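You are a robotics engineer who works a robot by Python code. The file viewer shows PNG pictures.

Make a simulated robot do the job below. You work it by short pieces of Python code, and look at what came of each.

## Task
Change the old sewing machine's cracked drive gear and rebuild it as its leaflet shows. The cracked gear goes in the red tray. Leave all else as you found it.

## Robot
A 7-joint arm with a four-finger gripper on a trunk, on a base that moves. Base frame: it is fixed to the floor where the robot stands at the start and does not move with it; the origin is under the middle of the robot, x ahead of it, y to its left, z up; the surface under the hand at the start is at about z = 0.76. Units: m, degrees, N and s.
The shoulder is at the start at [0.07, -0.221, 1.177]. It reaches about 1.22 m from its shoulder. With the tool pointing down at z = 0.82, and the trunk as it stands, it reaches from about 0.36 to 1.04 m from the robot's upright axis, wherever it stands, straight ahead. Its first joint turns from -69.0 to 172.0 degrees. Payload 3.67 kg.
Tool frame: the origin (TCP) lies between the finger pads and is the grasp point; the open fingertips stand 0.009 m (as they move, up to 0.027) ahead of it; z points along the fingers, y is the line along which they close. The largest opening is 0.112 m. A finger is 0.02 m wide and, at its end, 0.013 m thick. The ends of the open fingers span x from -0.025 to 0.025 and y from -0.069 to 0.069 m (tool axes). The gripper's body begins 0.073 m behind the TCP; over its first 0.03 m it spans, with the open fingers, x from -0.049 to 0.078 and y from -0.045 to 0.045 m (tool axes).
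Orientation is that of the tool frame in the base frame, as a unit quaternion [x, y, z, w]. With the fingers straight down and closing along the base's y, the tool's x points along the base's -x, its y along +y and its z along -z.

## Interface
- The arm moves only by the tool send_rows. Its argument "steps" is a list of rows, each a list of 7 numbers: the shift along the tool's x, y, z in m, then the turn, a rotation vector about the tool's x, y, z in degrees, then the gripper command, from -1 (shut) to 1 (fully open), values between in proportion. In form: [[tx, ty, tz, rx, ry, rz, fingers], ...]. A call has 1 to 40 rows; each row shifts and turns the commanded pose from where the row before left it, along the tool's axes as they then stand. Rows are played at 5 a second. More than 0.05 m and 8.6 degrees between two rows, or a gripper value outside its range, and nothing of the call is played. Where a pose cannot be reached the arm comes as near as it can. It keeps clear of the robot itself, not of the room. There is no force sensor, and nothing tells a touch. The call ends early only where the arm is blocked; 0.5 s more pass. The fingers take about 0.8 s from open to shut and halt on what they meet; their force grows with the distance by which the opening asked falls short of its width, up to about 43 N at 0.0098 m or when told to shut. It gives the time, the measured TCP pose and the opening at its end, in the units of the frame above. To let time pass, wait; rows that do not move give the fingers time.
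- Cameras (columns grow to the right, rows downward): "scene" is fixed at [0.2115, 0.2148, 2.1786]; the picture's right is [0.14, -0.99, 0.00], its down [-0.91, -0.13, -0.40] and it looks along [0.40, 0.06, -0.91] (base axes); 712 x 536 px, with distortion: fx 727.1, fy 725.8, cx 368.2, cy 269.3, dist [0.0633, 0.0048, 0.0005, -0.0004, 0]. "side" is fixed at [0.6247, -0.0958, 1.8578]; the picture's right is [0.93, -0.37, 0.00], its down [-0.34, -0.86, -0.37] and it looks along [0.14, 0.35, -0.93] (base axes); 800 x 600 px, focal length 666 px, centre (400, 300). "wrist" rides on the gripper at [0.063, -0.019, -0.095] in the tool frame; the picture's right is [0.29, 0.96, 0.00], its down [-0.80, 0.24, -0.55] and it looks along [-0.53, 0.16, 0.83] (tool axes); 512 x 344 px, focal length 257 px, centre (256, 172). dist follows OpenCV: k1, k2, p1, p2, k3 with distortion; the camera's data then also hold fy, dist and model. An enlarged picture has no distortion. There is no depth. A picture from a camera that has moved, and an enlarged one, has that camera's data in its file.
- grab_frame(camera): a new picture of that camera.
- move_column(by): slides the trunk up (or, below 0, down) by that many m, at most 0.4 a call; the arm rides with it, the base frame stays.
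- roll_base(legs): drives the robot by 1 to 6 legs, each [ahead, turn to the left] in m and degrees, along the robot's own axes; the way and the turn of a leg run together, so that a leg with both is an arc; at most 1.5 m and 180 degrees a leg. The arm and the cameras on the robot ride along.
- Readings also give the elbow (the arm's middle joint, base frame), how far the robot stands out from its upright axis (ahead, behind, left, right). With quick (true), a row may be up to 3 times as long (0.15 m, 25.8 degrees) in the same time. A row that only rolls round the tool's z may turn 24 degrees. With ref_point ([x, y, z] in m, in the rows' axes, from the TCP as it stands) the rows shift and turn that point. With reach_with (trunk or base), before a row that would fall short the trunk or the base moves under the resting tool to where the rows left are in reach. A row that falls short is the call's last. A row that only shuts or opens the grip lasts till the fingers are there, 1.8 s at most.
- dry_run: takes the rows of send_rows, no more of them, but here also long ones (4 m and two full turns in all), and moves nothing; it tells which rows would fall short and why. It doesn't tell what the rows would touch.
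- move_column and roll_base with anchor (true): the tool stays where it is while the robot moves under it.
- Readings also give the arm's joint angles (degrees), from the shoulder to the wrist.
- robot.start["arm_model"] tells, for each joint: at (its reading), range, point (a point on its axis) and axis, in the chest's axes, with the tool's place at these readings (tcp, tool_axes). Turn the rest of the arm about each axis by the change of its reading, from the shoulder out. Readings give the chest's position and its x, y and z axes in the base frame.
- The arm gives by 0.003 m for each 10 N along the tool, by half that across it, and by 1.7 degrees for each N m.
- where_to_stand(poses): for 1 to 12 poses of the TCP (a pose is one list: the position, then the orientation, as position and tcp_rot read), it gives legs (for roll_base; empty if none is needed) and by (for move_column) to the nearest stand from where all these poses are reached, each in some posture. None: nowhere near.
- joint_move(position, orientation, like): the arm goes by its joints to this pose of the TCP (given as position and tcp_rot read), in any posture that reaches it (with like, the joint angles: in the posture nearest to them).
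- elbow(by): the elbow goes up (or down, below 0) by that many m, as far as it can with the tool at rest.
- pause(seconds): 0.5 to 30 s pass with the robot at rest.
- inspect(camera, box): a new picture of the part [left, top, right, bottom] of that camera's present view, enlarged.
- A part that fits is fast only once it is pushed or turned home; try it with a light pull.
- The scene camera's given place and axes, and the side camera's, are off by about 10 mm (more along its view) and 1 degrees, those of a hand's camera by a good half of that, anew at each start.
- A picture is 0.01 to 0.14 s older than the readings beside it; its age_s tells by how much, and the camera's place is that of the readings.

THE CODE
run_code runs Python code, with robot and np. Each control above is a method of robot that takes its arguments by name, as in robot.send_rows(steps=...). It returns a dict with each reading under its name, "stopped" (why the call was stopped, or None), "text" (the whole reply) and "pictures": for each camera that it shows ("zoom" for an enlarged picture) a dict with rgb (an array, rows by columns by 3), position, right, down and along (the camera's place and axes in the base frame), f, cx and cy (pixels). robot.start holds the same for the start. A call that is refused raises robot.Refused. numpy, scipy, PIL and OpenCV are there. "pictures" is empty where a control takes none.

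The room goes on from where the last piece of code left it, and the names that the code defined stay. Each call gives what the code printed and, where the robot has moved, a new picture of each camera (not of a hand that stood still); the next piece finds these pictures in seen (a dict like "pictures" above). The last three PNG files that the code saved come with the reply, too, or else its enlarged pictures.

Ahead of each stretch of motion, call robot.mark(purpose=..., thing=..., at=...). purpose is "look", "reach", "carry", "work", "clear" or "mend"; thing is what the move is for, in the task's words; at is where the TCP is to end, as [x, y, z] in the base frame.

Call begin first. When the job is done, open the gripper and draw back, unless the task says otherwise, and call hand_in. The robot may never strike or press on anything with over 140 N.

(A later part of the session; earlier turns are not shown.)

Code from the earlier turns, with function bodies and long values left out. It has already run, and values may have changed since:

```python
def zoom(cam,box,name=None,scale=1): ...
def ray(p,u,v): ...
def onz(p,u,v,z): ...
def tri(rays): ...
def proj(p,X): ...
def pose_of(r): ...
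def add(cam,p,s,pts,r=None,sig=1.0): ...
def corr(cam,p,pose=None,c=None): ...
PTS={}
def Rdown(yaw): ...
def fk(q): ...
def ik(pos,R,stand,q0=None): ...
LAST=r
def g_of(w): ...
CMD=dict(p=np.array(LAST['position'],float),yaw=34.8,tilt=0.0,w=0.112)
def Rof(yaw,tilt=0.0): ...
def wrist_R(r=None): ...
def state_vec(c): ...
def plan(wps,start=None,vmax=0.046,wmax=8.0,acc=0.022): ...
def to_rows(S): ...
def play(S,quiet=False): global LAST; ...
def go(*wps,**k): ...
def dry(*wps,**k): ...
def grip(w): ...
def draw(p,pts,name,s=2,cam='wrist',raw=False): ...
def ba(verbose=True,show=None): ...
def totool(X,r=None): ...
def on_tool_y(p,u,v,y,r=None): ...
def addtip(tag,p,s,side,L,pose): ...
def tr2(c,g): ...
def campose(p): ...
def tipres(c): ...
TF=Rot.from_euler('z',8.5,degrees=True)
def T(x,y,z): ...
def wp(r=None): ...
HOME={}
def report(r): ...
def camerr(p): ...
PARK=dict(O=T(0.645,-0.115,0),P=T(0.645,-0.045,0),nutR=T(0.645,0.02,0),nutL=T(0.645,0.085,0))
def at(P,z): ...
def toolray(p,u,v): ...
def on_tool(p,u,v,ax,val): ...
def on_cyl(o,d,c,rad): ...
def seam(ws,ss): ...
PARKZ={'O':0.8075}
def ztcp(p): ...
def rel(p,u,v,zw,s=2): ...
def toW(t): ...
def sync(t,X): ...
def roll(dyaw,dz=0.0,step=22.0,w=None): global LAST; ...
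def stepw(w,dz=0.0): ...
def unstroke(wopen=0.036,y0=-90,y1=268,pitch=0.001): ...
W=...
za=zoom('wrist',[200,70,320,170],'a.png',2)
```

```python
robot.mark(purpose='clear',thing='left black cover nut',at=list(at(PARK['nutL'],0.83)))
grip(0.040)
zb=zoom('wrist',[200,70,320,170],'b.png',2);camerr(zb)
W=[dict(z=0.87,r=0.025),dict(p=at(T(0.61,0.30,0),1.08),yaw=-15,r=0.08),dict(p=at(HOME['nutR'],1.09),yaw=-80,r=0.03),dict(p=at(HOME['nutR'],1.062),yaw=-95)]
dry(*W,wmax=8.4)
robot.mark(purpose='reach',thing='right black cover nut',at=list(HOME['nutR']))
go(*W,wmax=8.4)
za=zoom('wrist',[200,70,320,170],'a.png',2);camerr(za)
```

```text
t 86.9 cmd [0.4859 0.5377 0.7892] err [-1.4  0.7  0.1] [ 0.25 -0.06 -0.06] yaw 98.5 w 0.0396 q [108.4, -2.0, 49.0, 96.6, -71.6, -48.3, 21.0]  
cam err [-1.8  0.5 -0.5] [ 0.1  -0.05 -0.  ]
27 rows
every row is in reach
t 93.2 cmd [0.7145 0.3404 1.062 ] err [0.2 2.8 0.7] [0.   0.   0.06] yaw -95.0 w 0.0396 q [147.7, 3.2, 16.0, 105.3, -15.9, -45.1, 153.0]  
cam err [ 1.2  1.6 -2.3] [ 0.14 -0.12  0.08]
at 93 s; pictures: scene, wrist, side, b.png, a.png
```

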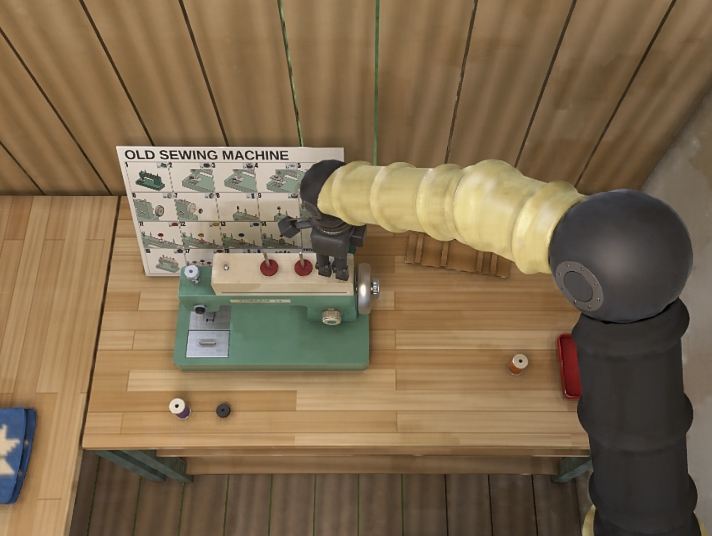

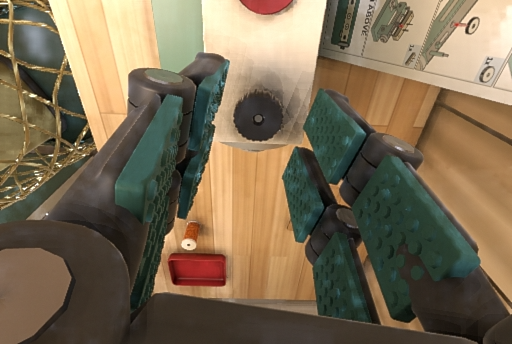

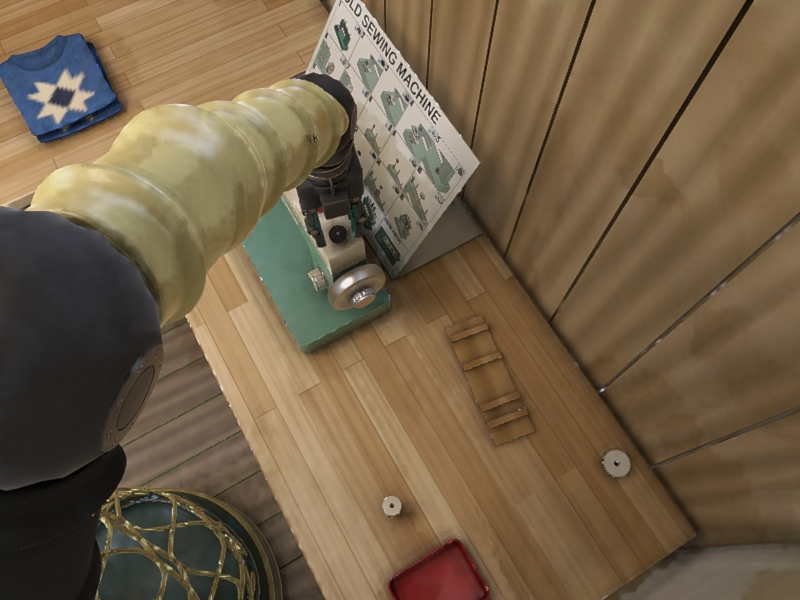

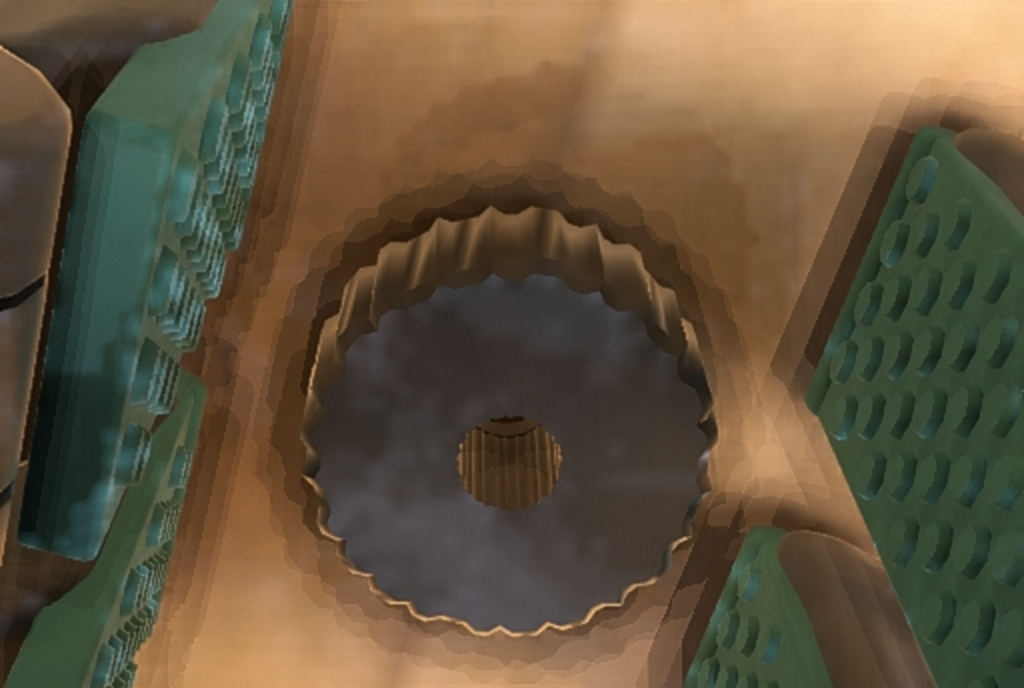

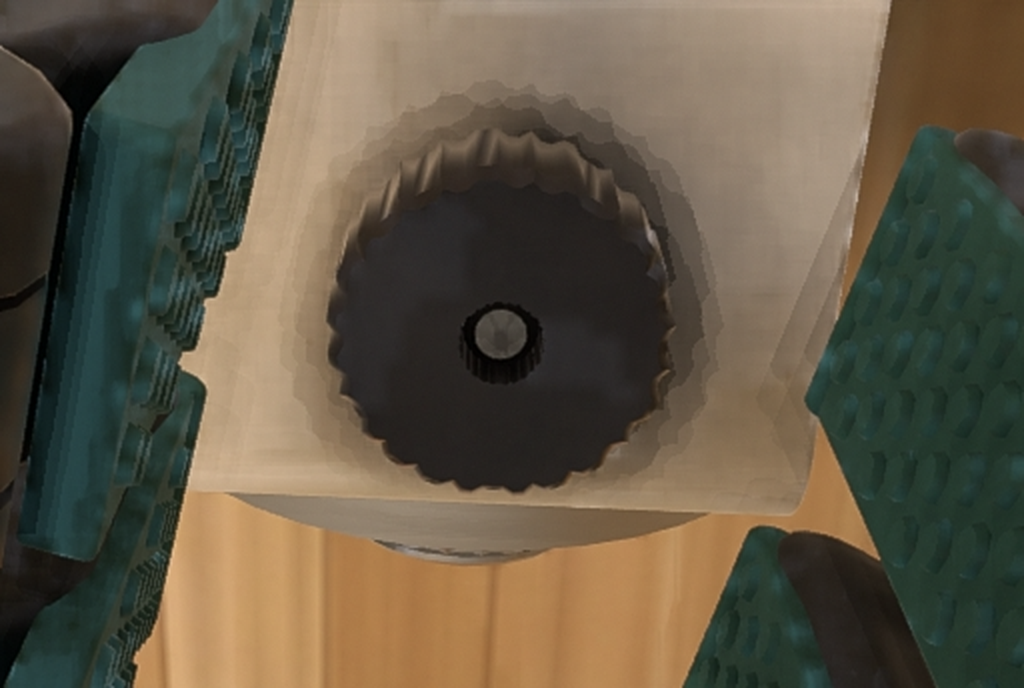

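```python
t1=rel(za,500,334,1.0193);print(t1)
sync(t1,PTS['studR'])
go(dict(p=at(HOME['nutR'],1.0388),yaw=-103,w=0.036,v=0.015))
grip(0.0)
import re
def room(sign,maxdeg=400):
    n=int(maxdeg/10)
    t=robot.dry_run(steps=[[0,0,0,0,0,-10*sign,g_of(CMD['w'])]]*n)['text']
    m=re.search(r'fall short: rows? (\d+)',t)
    return maxdeg if not m else (int(m.group(1))-1)*10
a=room(1);print(a)
robot.mark(purpose='work',thing='right black cover nut',at=list(HOME['nutR']))
roll(min(a-12,362),dz=0.0035,step=23.8)
za=zoom('wrist',[200,70,320,170],'a.png',2);camerr(za);print(LAST['elbow'])
```

```text
[-0.0019  0.0003  0.042 ]
sync shift mm [-0.1  1.9  0. ]
t 94.8 cmd [0.7145 0.3404 1.0388] err [ 0.3  0.3 -0.8] [ 0.09  0.07 -0.07] yaw -103.0 w 0.0361 q [147.1, -1.3, 11.9, 105.9, -7.9, -41.9, 154.3]  
t 95.3 cmd [0.7145 0.3404 1.0388] err [ 0.7  0.2 -0.6] [0.09 0.07 0.09] yaw -103.0 w 0.0251 q [147.1, -1.3, 11.9, 105.9, -7.9, -41.8, 154.3]  
370
t 99.1 cmd [0.7145 0.3404 1.0423] err [-0.5 -0.1 -1.8] [-0.18 -0.14  0.05] yaw 255.0 w 0.0233 q [116.2, 37.0, 66.0, 105.9, -72.0, -77.8, -157.7]  
cam err [-0.2 -1.1 -2.4] [-0.15 -0.06  0.11]
[0.7407, -0.1273, 1.3565]
at 99 s; pictures: scene, wrist, side, a.png
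```

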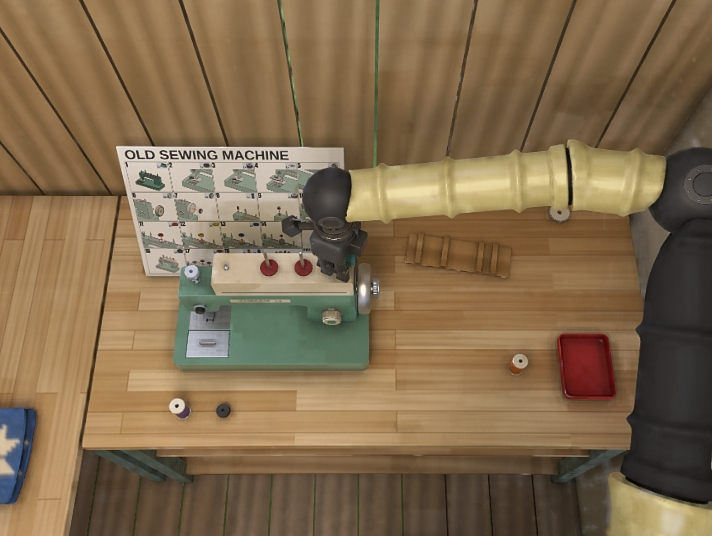

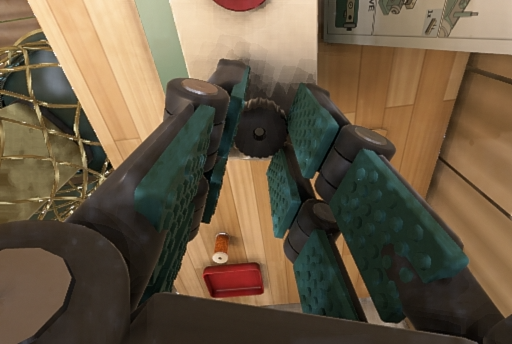

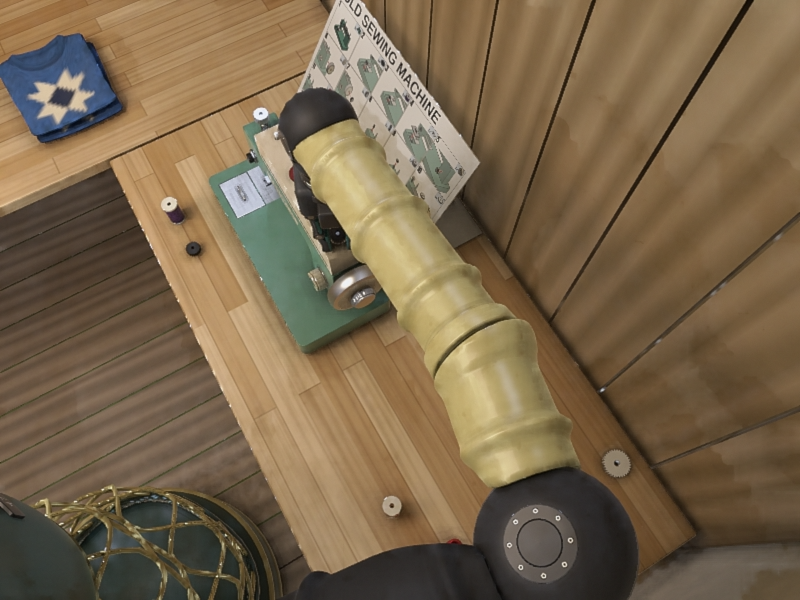

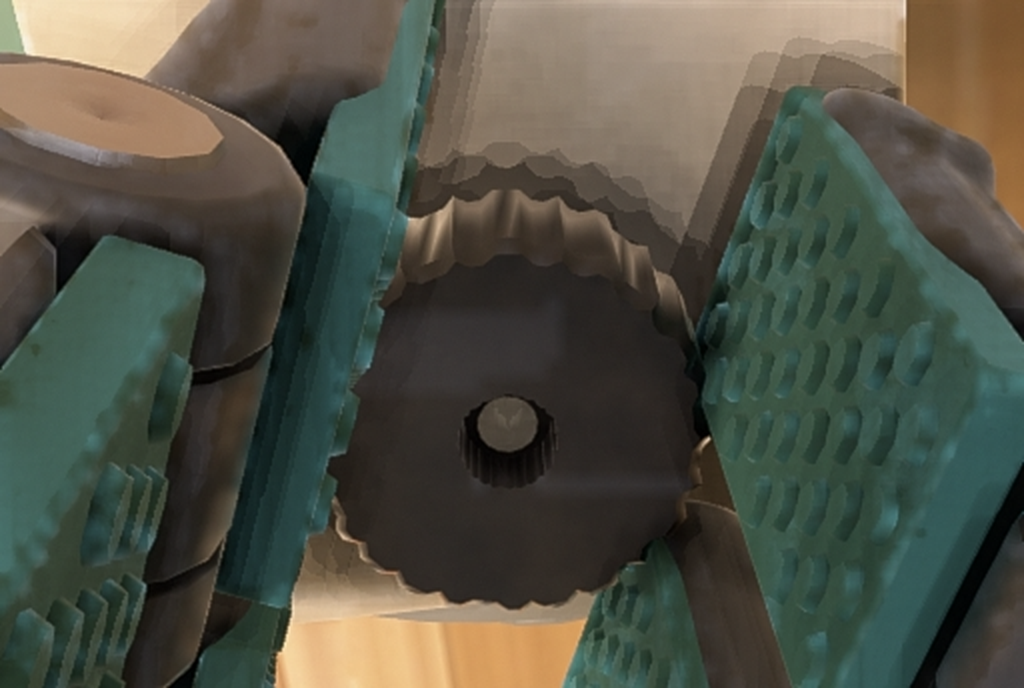

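```python
TURN=358
def unstroke(wopen=0.036,amount=360,pitch=0.001,name='a.png'):
    global TURN
    stepw(wopen,-0.0035+pitch)
    b=min(room(-1)-8,amount)
    roll(-b,step=23.8)
    grip(0.0)
    a=min(room(1)-4,amount)
    roll(a,dz=0.0035,step=23.8);TURN+=a
    z=zoom('wrist',[200,70,320,170],name,1.5);camerr(z);print('turned',TURN,LAST['elbow']);return z
for n in 'abc': za=unstroke(name=n+'.png')
```

```text
t 99.8 cmd [0.7145 0.3404 1.0398] err [-0.3  0.2  0.1] [-0.18 -0.14  0.05] yaw 255.0 w 0.0359 q [116.1, 36.9, 65.8, 105.9, -72.0, -77.6, -157.8]  
t 104.3 cmd [0.7145 0.3404 1.0398] err [-0.7 -0.2 -0.5] [ 0.14 -0.18  0.05] yaw -105.0 w 0.0359 q [147.6, -2.4, 11.1, 106.1, -6.0, -41.5, 154.8]  
t 104.8 cmd [0.7145 0.3404 1.0398] err [ 0.8 -0.4  2.7] [ 0.21 -0.27  0.05] yaw -105.0 w 0.0232 q [147.7, -2.3, 11.0, 106.2, -6.0, -41.5, 154.7]  
t 108.6 cmd [0.7145 0.3404 1.0433] err [ 0.3 -0.4 -0.3] [ 0.23 -0.11  0.46] yaw 255.0 w 0.0224 q [116.5, 37.1, 65.8, 106.1, -71.8, -77.4, -158.2]  
cam err [ 0.4 -1.5 -2. ] [ 0.11 -0.12  0.37]
turned 718 [0.7391, -0.1309, 1.3565]
t 110.1 cmd [0.7145 0.3404 1.0408] err [-0.  -0.2 -1. ] [ 0.23 -0.11  0.21] yaw 255.0 w 0.0355 q [116.4, 37.0, 65.6, 106.0, -71.8, -77.2, -158.0]  
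t 114.0 cmd [0.7145 0.3404 1.0408] err [ 0.2 -0.7 -0.6] [0.18 0.14 0.14] yaw -105.0 w 0.0355 q [147.4, -1.9, 11.4, 105.9, -6.6, -42.0, 155.2]  
t 114.6 cmd [0.7145 0.3404 1.0408] err [-1.  -1.1 -0.4] [0.02 0.16 0.05] yaw -105.0 w 0.0229 q [147.4, -2.0, 11.3, 105.9, -6.6, -41.9, 155.2]  
t 118.4 cmd [0.7145 0.3404 1.0443] err [ 0.5 -1.  -2.2] [-0.02 -0.16  0.14] yaw 255.0 w 0.0229 q [116.5, 36.9, 65.6, 106.0, -71.8, -77.5, -157.9]  
cam err [ 1.4 -0.8 -2.6] [-0.21 -0.18  0.05]
turned 1078 [0.7374, -0.13, 1.3563]
t 119.3 cmd [0.7145 0.3404 1.0418] err [ 0.9  0.3 -0.1] [-0.02 -0.16  0.14] yaw 255.0 w 0.0356 q [116.5, 36.9, 65.5, 105.9, -71.7, -77.4, -158.0]  
t 123.2 cmd [0.7145 0.3404 1.0418] err [ 0.5 -0.1 -0.2] [0.25 0.05 0.05] yaw -105.0 w 0.0356 q [147.5, -1.8, 11.5, 105.9, -6.7, -42.0, 155.3]  
t 123.7 cmd [0.7145 0.3404 1.0418] err [-0.  -0.2 -0. ] [ 0.07 -0.09 -0.11] yaw -105.0 w 0.0228 q [147.5, -1.9, 11.4, 105.9, -6.7, -41.9, 155.4]  
t 127.7 cmd [0.7145 0.3404 1.0453] err [ 0.2 -0.2 -3. ] [-0.02 -0.16  0.3 ] yaw 255.0 w 0.0228 q [116.4, 37.0, 65.8, 106.0, -71.9, -77.6, -158.1]  
cam err [ 0.5 -0.7 -1.8] [-0.14 -0.2   0.3 ]
turned 1438 [0.7363, -0.1309, 1.3581]
at 128 s; pictures: scene, wrist, side, a.png, b.png, c.png
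```

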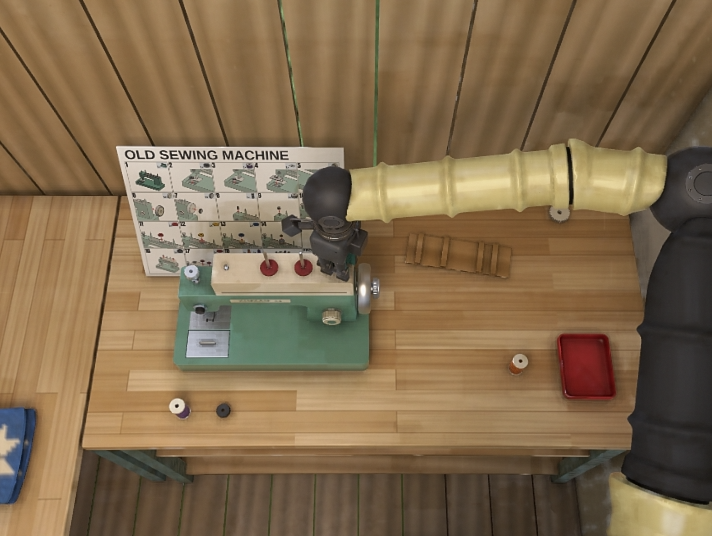

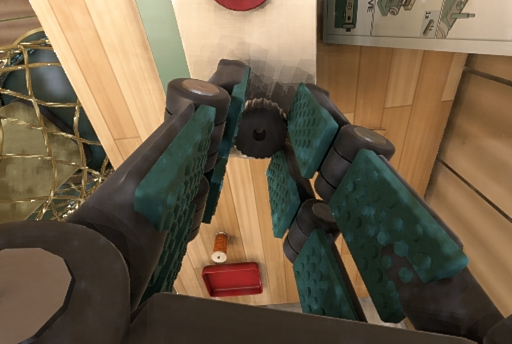

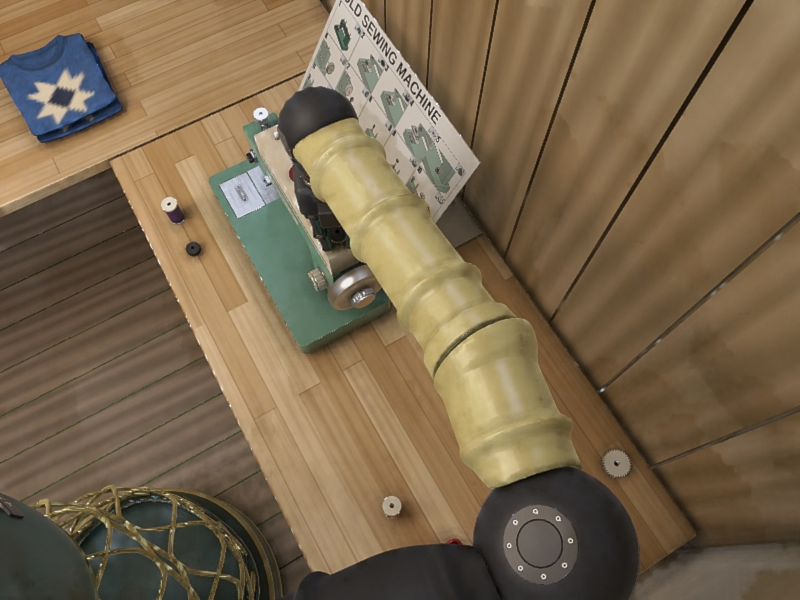

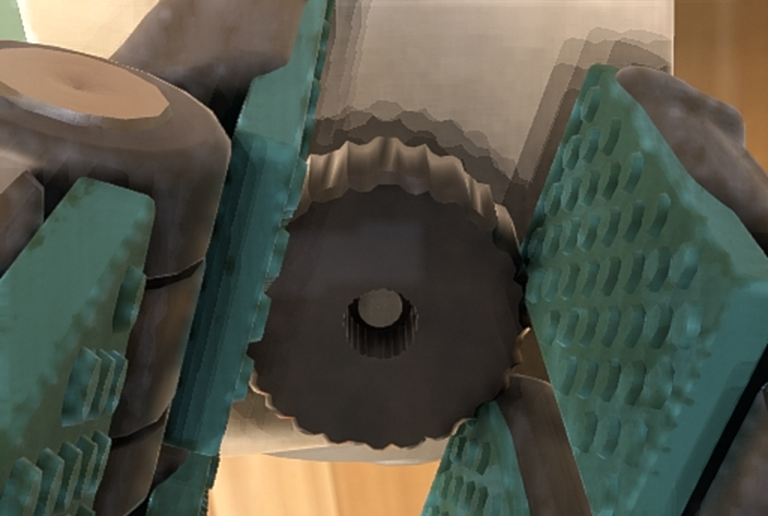

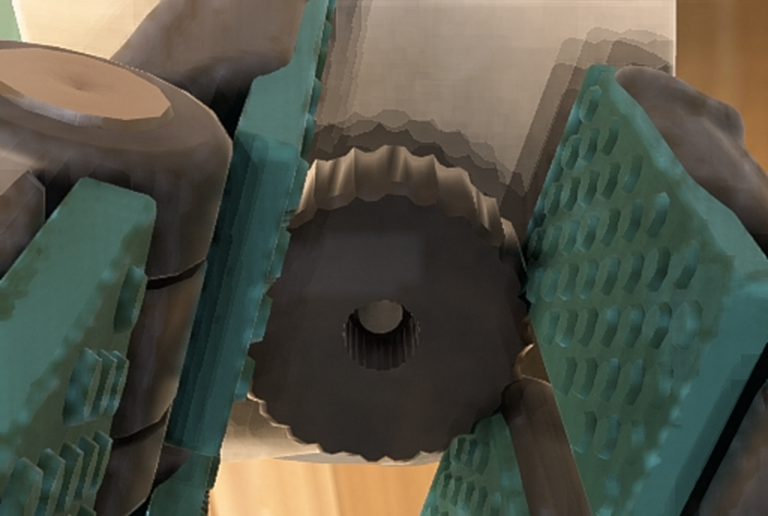

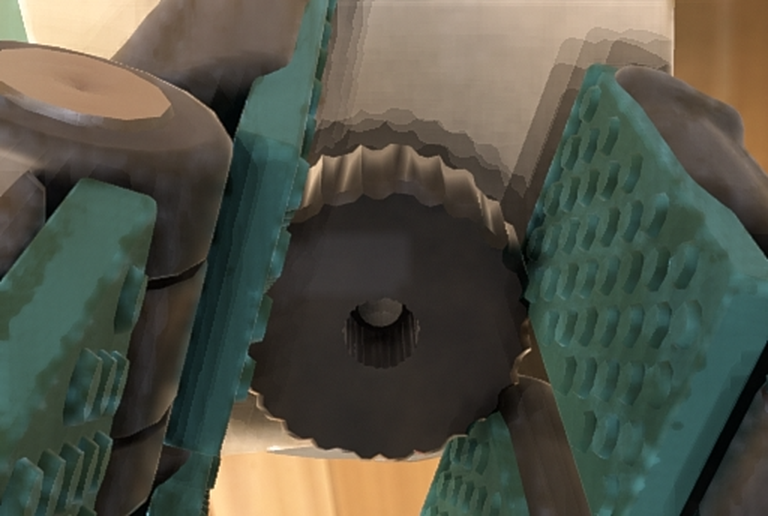

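```python
stepw(0.036,-0.0025)
roll(-360,step=23.8)
grip(0.0)
roll(203.5,dz=0.0035,step=23.8)
za=zoom('wrist',[200,70,320,170],'a.png',2);camerr(za)
```

```text
t 128.7 cmd [0.7145 0.3404 1.0428] err [ 0.1 -0.2 -0.7] [-0.11 -0.23 -0.11] yaw 255.0 w 0.0354 q [116.4, 36.9, 65.6, 105.9, -71.8, -77.5, -157.7]  
t 132.7 cmd [0.7145 0.3404 1.0428] err [-0.  -0.1  0.3] [ 0.34  0.12 -0.11] yaw -105.0 w 0.0354 q [147.6, -1.7, 11.5, 105.9, -6.6, -42.1, 155.3]  
t 133.3 cmd [0.7145 0.3404 1.0428] err [ 0.2  1.7 -1.2] [-0.23  0.11  0.05] yaw -105.0 w 0.0229 q [147.5, -2.1, 11.4, 105.7, -6.7, -42.4, 155.4]  
t 135.8 cmd [0.7145 0.3404 1.0463] err [ 0.6 -0.5 -0.2] [-0.24 -0.1   0.51] yaw 98.5 w 0.0229 q [129.8, 29.5, 47.4, 105.7, -59.7, -64.9, -8.1]  
cam err [ 0.9 -1.3  0.1] [-0.27 -0.17  0.46]
at 136 s; pictures: scene, wrist, side, a.png
```

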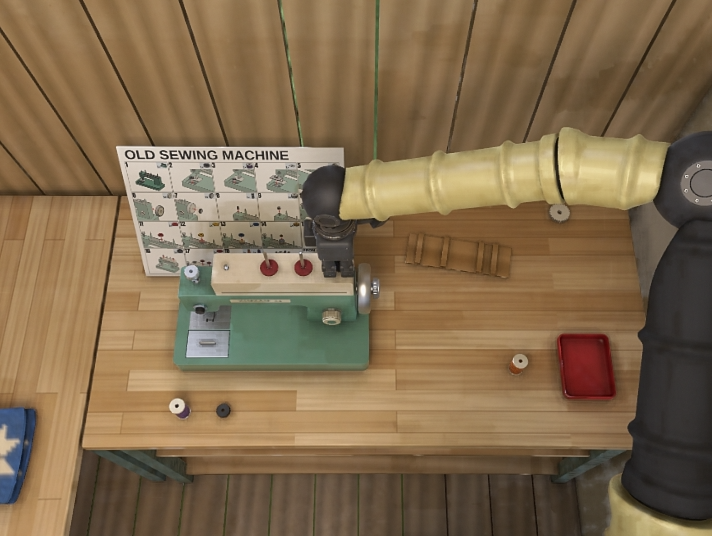

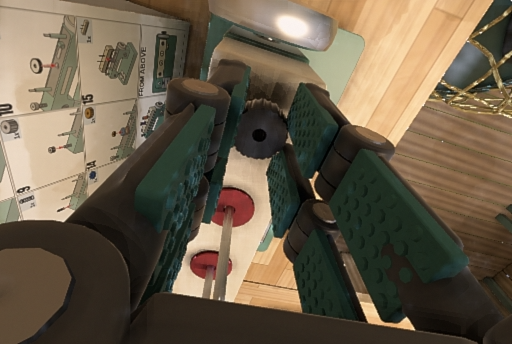

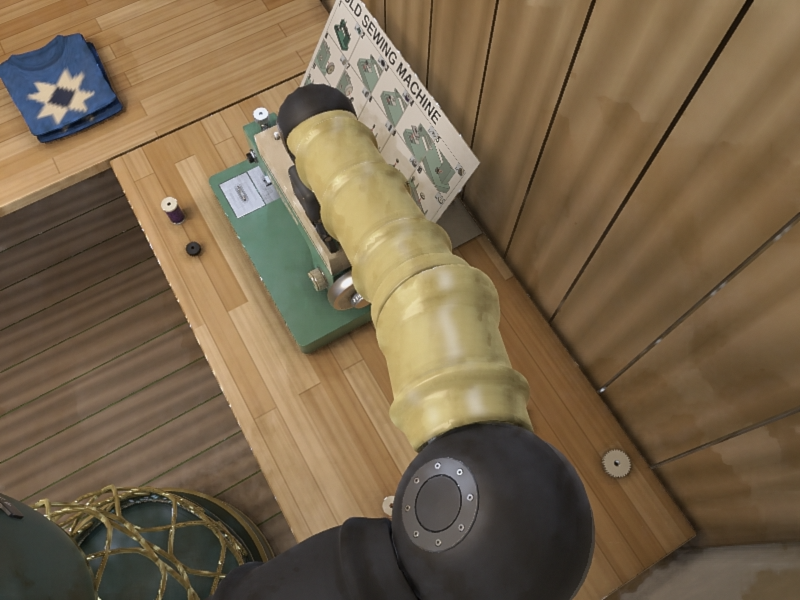

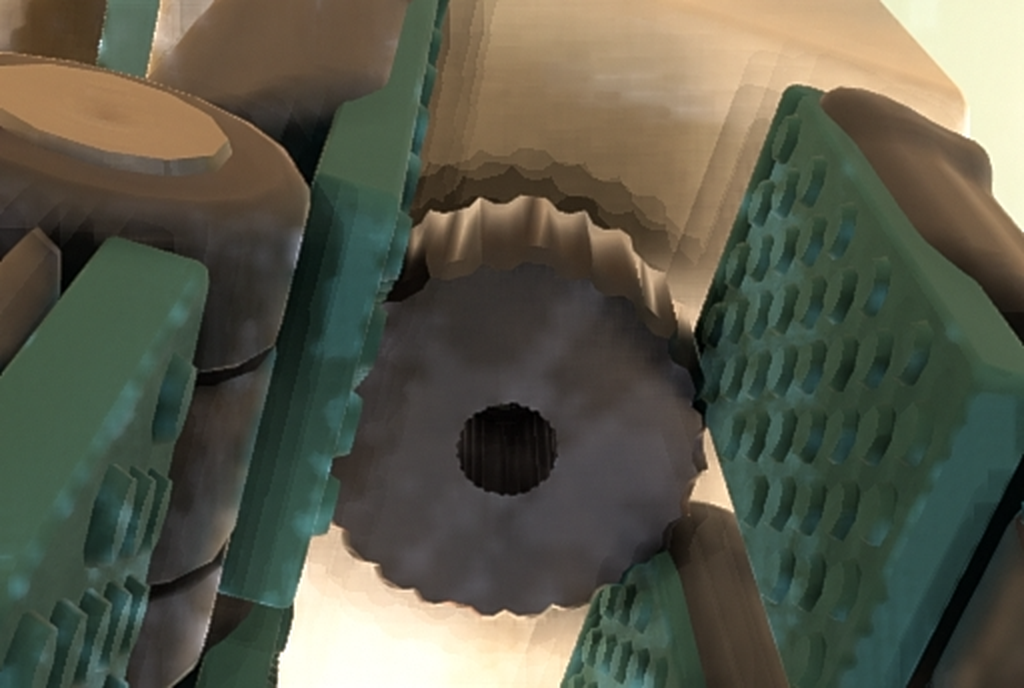

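```python
PARK.update(blue=T(0.565,0.395,0),yellow=T(0.565,0.33,0),red=T(0.565,0.265,0),brass=T(0.565,0.20,0),nutR=T(0.565,0.135,0))
PARKZ['nutR']=0.7897
W=[dict(z=1.056,v=0.008),dict(z=1.085,r=0.015),dict(p=at(PARK['nutR'],1.04),r=0.09),dict(p=at(PARK['nutR'],0.812)),dict(z=PARKZ['nutR'],v=0.012)]
dry(*W)
robot.mark(purpose='carry',thing='right black cover nut',at=list(at(PARK['nutR'],0.79)))
go(*W)
za=zoom('wrist',[200,70,320,170],'a.png',2);camerr(za);print(LAST['elbow'])
zs=zoom('scene',[200,235,370,310],'b.png',1.8)
zd=zoom('side',[240,110,380,280],'c.png',1.5)
```

```text
15 rows
every row is in reach
t 139.1 cmd [0.5388 0.217  0.7897] err [-0.5  0.3  1.2] [-0.   -0.    0.26] yaw 98.5 w 0.0229 q [118.4, 24.5, 33.2, 131.9, -98.4, -40.9, 33.7]  
cam err [-0.3  1.3  1.2] [ 0.05 -0.01  0.26]
[0.7227, -0.0342, 1.377]
at 139 s; pictures: scene, wrist, side, a.png, b.png, c.png
```

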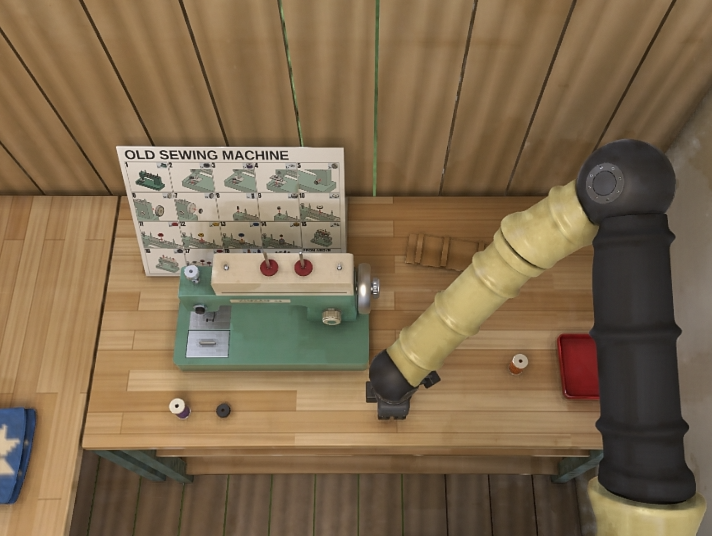

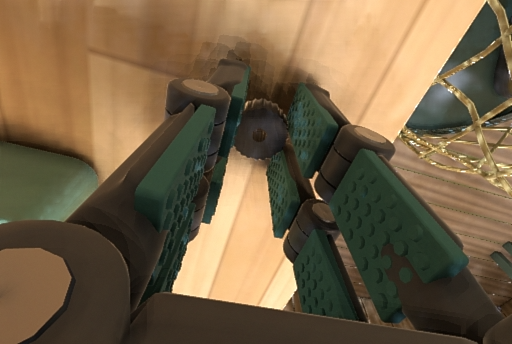

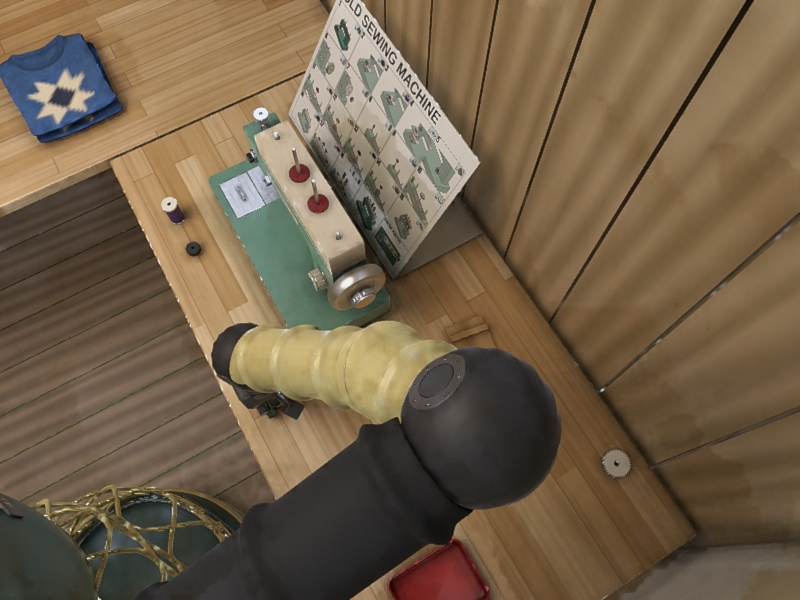

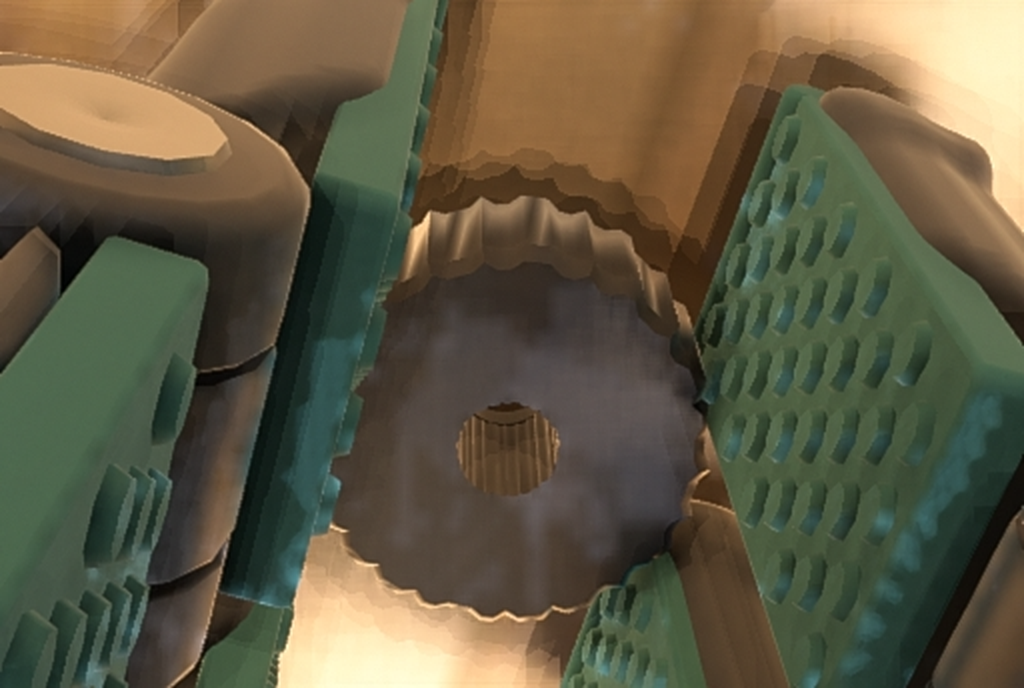

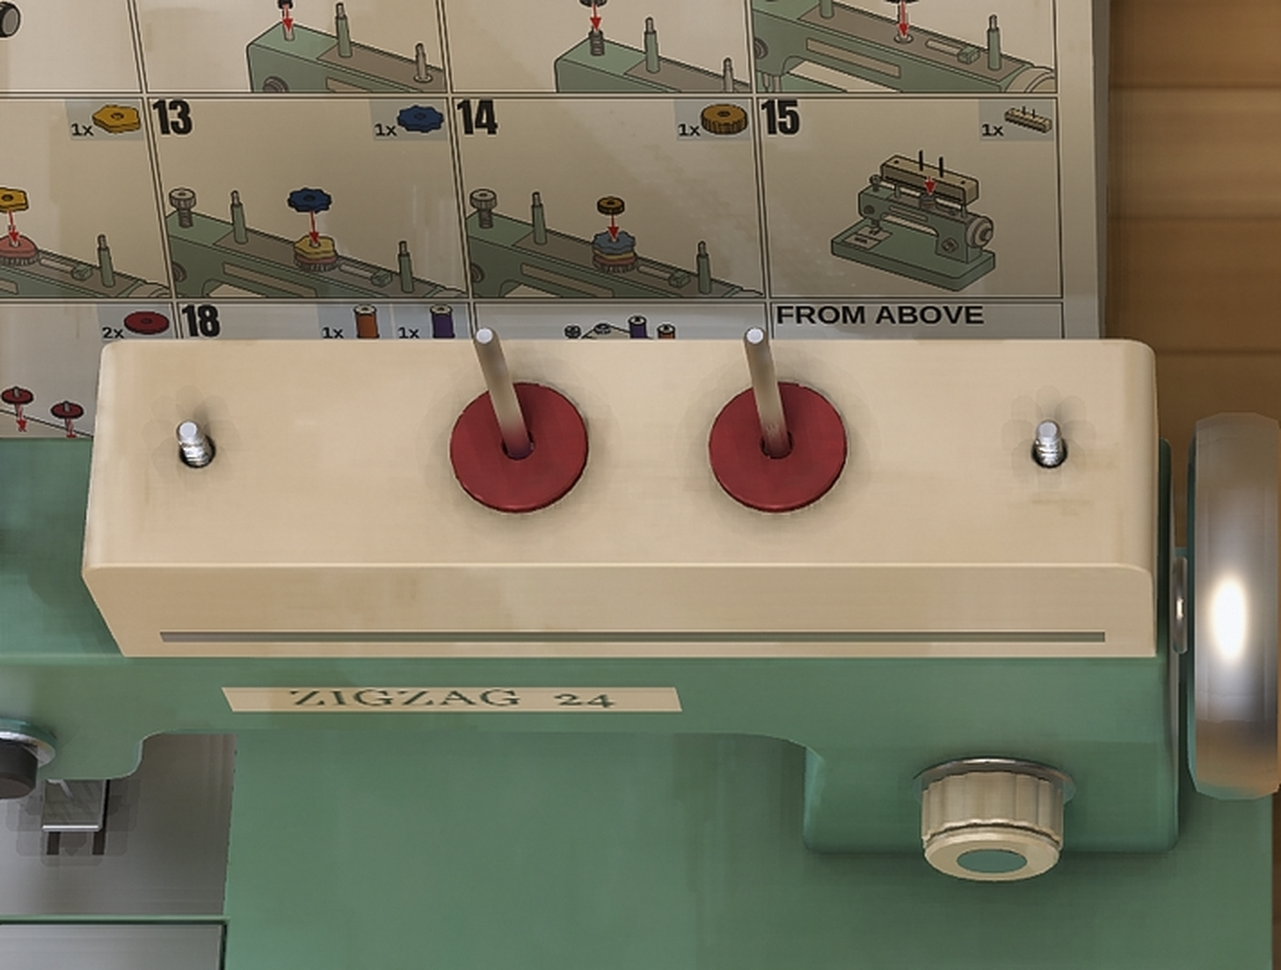

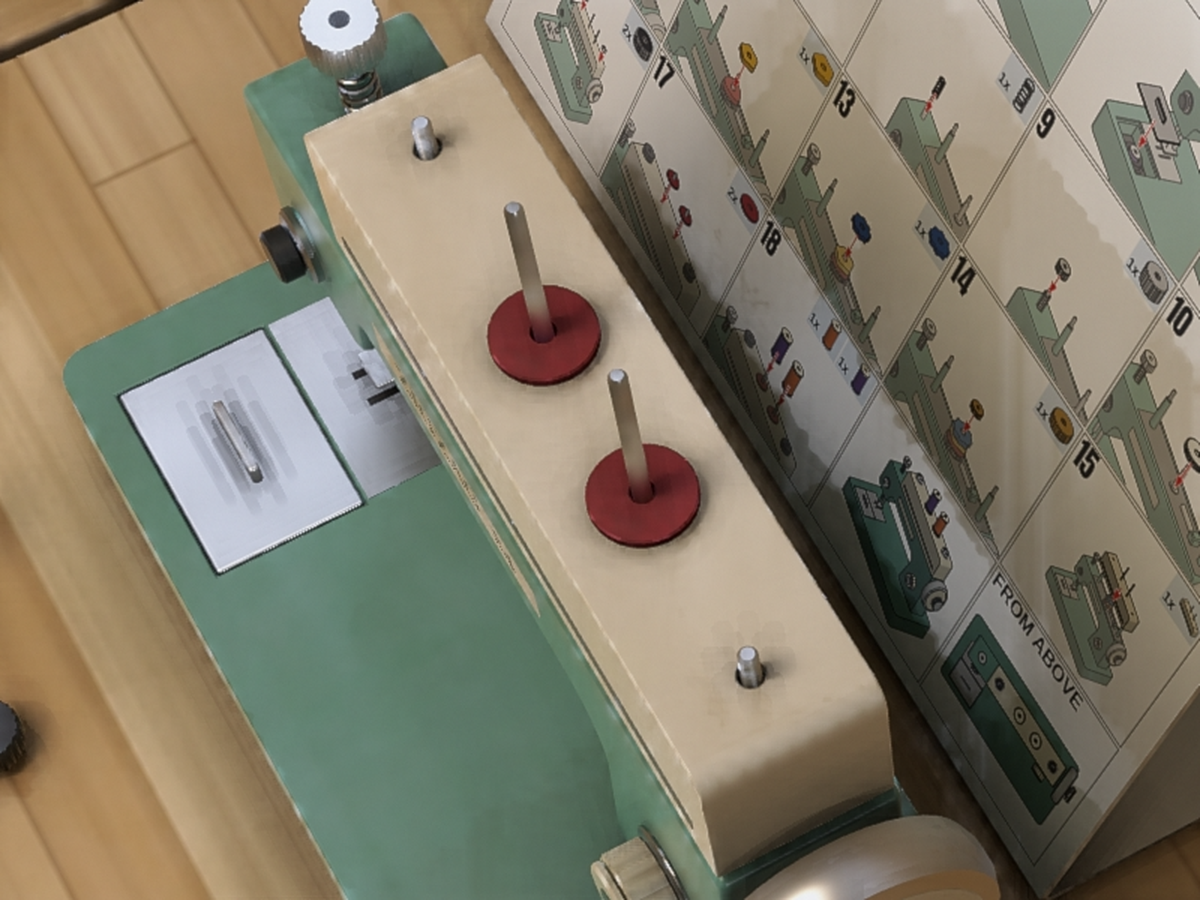

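```python
qs=corr('scene',zs)
def on_Xp(q,u,v,Xp):
    o,d=ray(q,u,v);o=TF.inv().apply(o);d=TF.inv().apply(d);return o+d*(Xp-o[0])/d[0]
for uv in ((640,566),(640,340),(86,566),(1156,450)): print(TF.inv().apply(onz(qs,uv[0]/1.8,uv[1]/1.8,1.009)))
print(TF.inv().apply(PTS['studL']),TF.inv().apply(PTS['studR']))
print(on_Xp(qs,640/1.8,657/1.8,0.727),on_Xp(qs,125/1.8,657/1.8,0.727),on_Xp(qs,1155/1.8,657/1.8,0.727))
robot.mark(purpose='clear',thing='right black cover nut',at=list(at(PARK['nutR'],0.83)))
grip(0.040)
HOME['cover']=at((PTS['studL']+PTS['studR'])/2,1.011)
W=[dict(z=0.87,r=0.025),dict(p=T(0.64,0.30,1.135),w=0.08,r=0.08),dict(p=at(HOME['cover'],1.135),r=0.025),dict(p=at(HOME['cover'],1.06))]
dry(*W)
robot.mark(purpose='reach',thing='top cover',at=list(HOME['cover']))
go(*W)
za=zoom('wrist',[150,0,370,300],'a.png',2.5);camerr(za)
```

```text
[0.7274 0.3244 1.009 ]
[0.7844 0.3268 1.009 ]
[0.7278 0.4512 1.009 ]
[0.7561 0.2064 1.009 ]
[0.7572 0.4283 1.0193] [0.757  0.2311 1.0192]
[0.727  0.3301 0.9531] [0.727  0.4525 0.954 ] [0.727  0.2074 0.9523]
t 139.7 cmd [0.5388 0.217  0.7897] err [ 0.5 -0.4 -1.6] [0.07 0.09 0.26] yaw 98.5 w 0.0398 q [118.3, 24.6, 33.1, 131.9, -98.7, -40.8, 33.7]  
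15 rows
every row is in reach
t 143.2 cmd [0.7001 0.438  1.06  ] err [-1.4  2.1 -1. ] [-0.16 -0.01 -0.06] yaw 98.5 w 0.0797 q [125.4, 20.6, 52.4, 95.5, -56.6, -67.5, -6.8]  
cam err [-1.   0.5 -1.4] [-0.25 -0.04 -0.1 ]
at 143 s; pictures: scene, wrist, side, a.png
```

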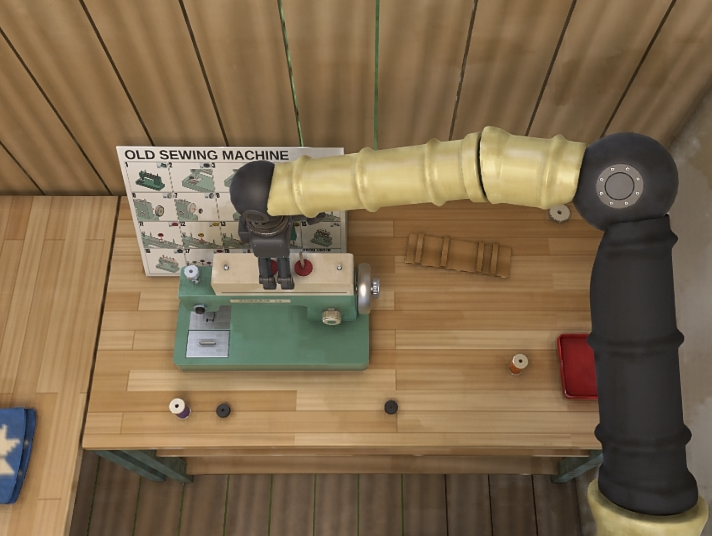

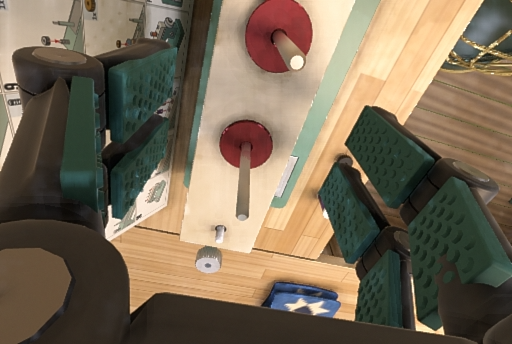

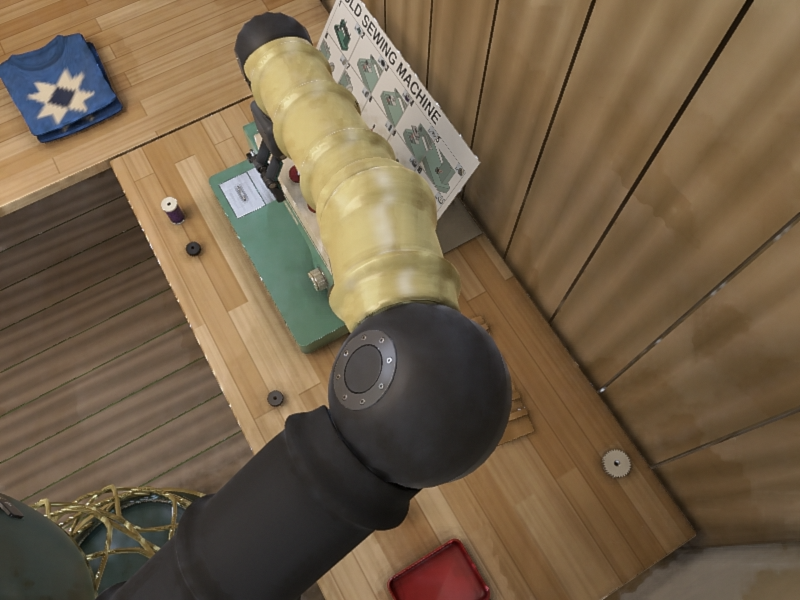

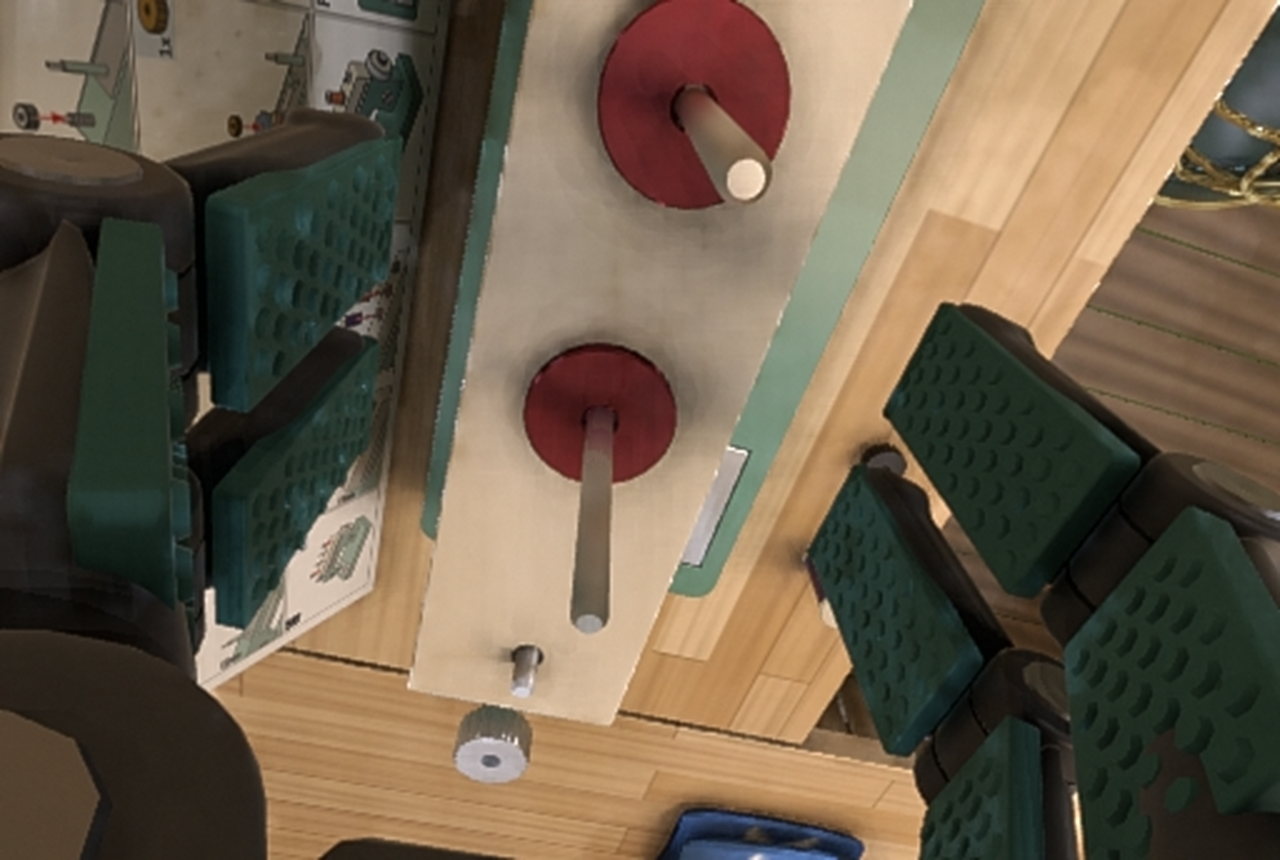

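```python
tO=rel(za,746,180,1.0707,2.5);tP=rel(za,589,622,1.0707,2.5);print(tO,tP,CMD['p']+toW(tO)-PTS['pinO'],CMD['p']+toW(tP)-PTS['pinP'])
for uv in ((505,160),(412,688),(905,10),(612,722)): print(rel(za,*uv,1.009,2.5))
sync((tO+tP)/2,(PTS['pinO']+PTS['pinP'])/2)
go(dict(p=HOME['cover']+[0,0,0.02],r=0.01),dict(p=HOME['cover'],w=0.074,v=0.02))
grip(0.040)
zc0=zoom('wrist',[150,0,370,300],'a.png',2.5);camerr(zc0)
robot.mark(purpose='carry',thing='top cover',at=[0.885,0.118,0.83])
go(dict(dp=[0,0,0.005],v=0.004))
zb=zoom('wrist',[150,0,370,300],'b.png',2.5);camerr(zb)
zs=zoom('scene',[200,235,370,310],'c.png',1.8)
```

```text
[ 0.0367 -0.0009 -0.0117] [-0.023  -0.0009 -0.0117] [ 0.001  -0.0008  0.001 ] [ 0.0009 -0.0008  0.0009]
[ 0.0201 -0.0294  0.05  ]
[-0.1163 -0.0283  0.05  ]
[0.0588 0.0264 0.05  ]
[-0.115   0.0272  0.05  ]
sync shift mm [-0.9  0.8  0. ]
t 144.3 cmd [0.7001 0.438  1.011 ] err [-0.8 -2.  -0.7] [-0.16 -0.01 -0.06] yaw 98.5 w 0.0746 q [122.9, 20.1, 50.8, 96.5, -59.0, -64.0, -5.5]  
t 144.9 cmd [0.7001 0.438  1.011 ] err [-0.3 -0.5  1.8] [-0.16 -0.01 -0.06] yaw 98.5 w 0.058 q [123.0, 20.2, 50.7, 96.5, -58.9, -64.1, -5.6]  
cam err [ 0.3 -0.6 -0.5] [-0.13  0.05 -0.15]
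t 145.8 cmd [0.7001 0.438  1.016 ] err [ 0.6  0.  -1.7] [-0.17  0.15 -0.06] yaw 98.5 w 0.058 q [123.1, 20.1, 50.8, 96.4, -58.6, -64.3, -5.8]  
cam err [-1.  -0.1 -2.4] [-0.18  0.03 -0.09]
at 146 s; pictures: scene, wrist, side, a.png, b.png, c.png
```

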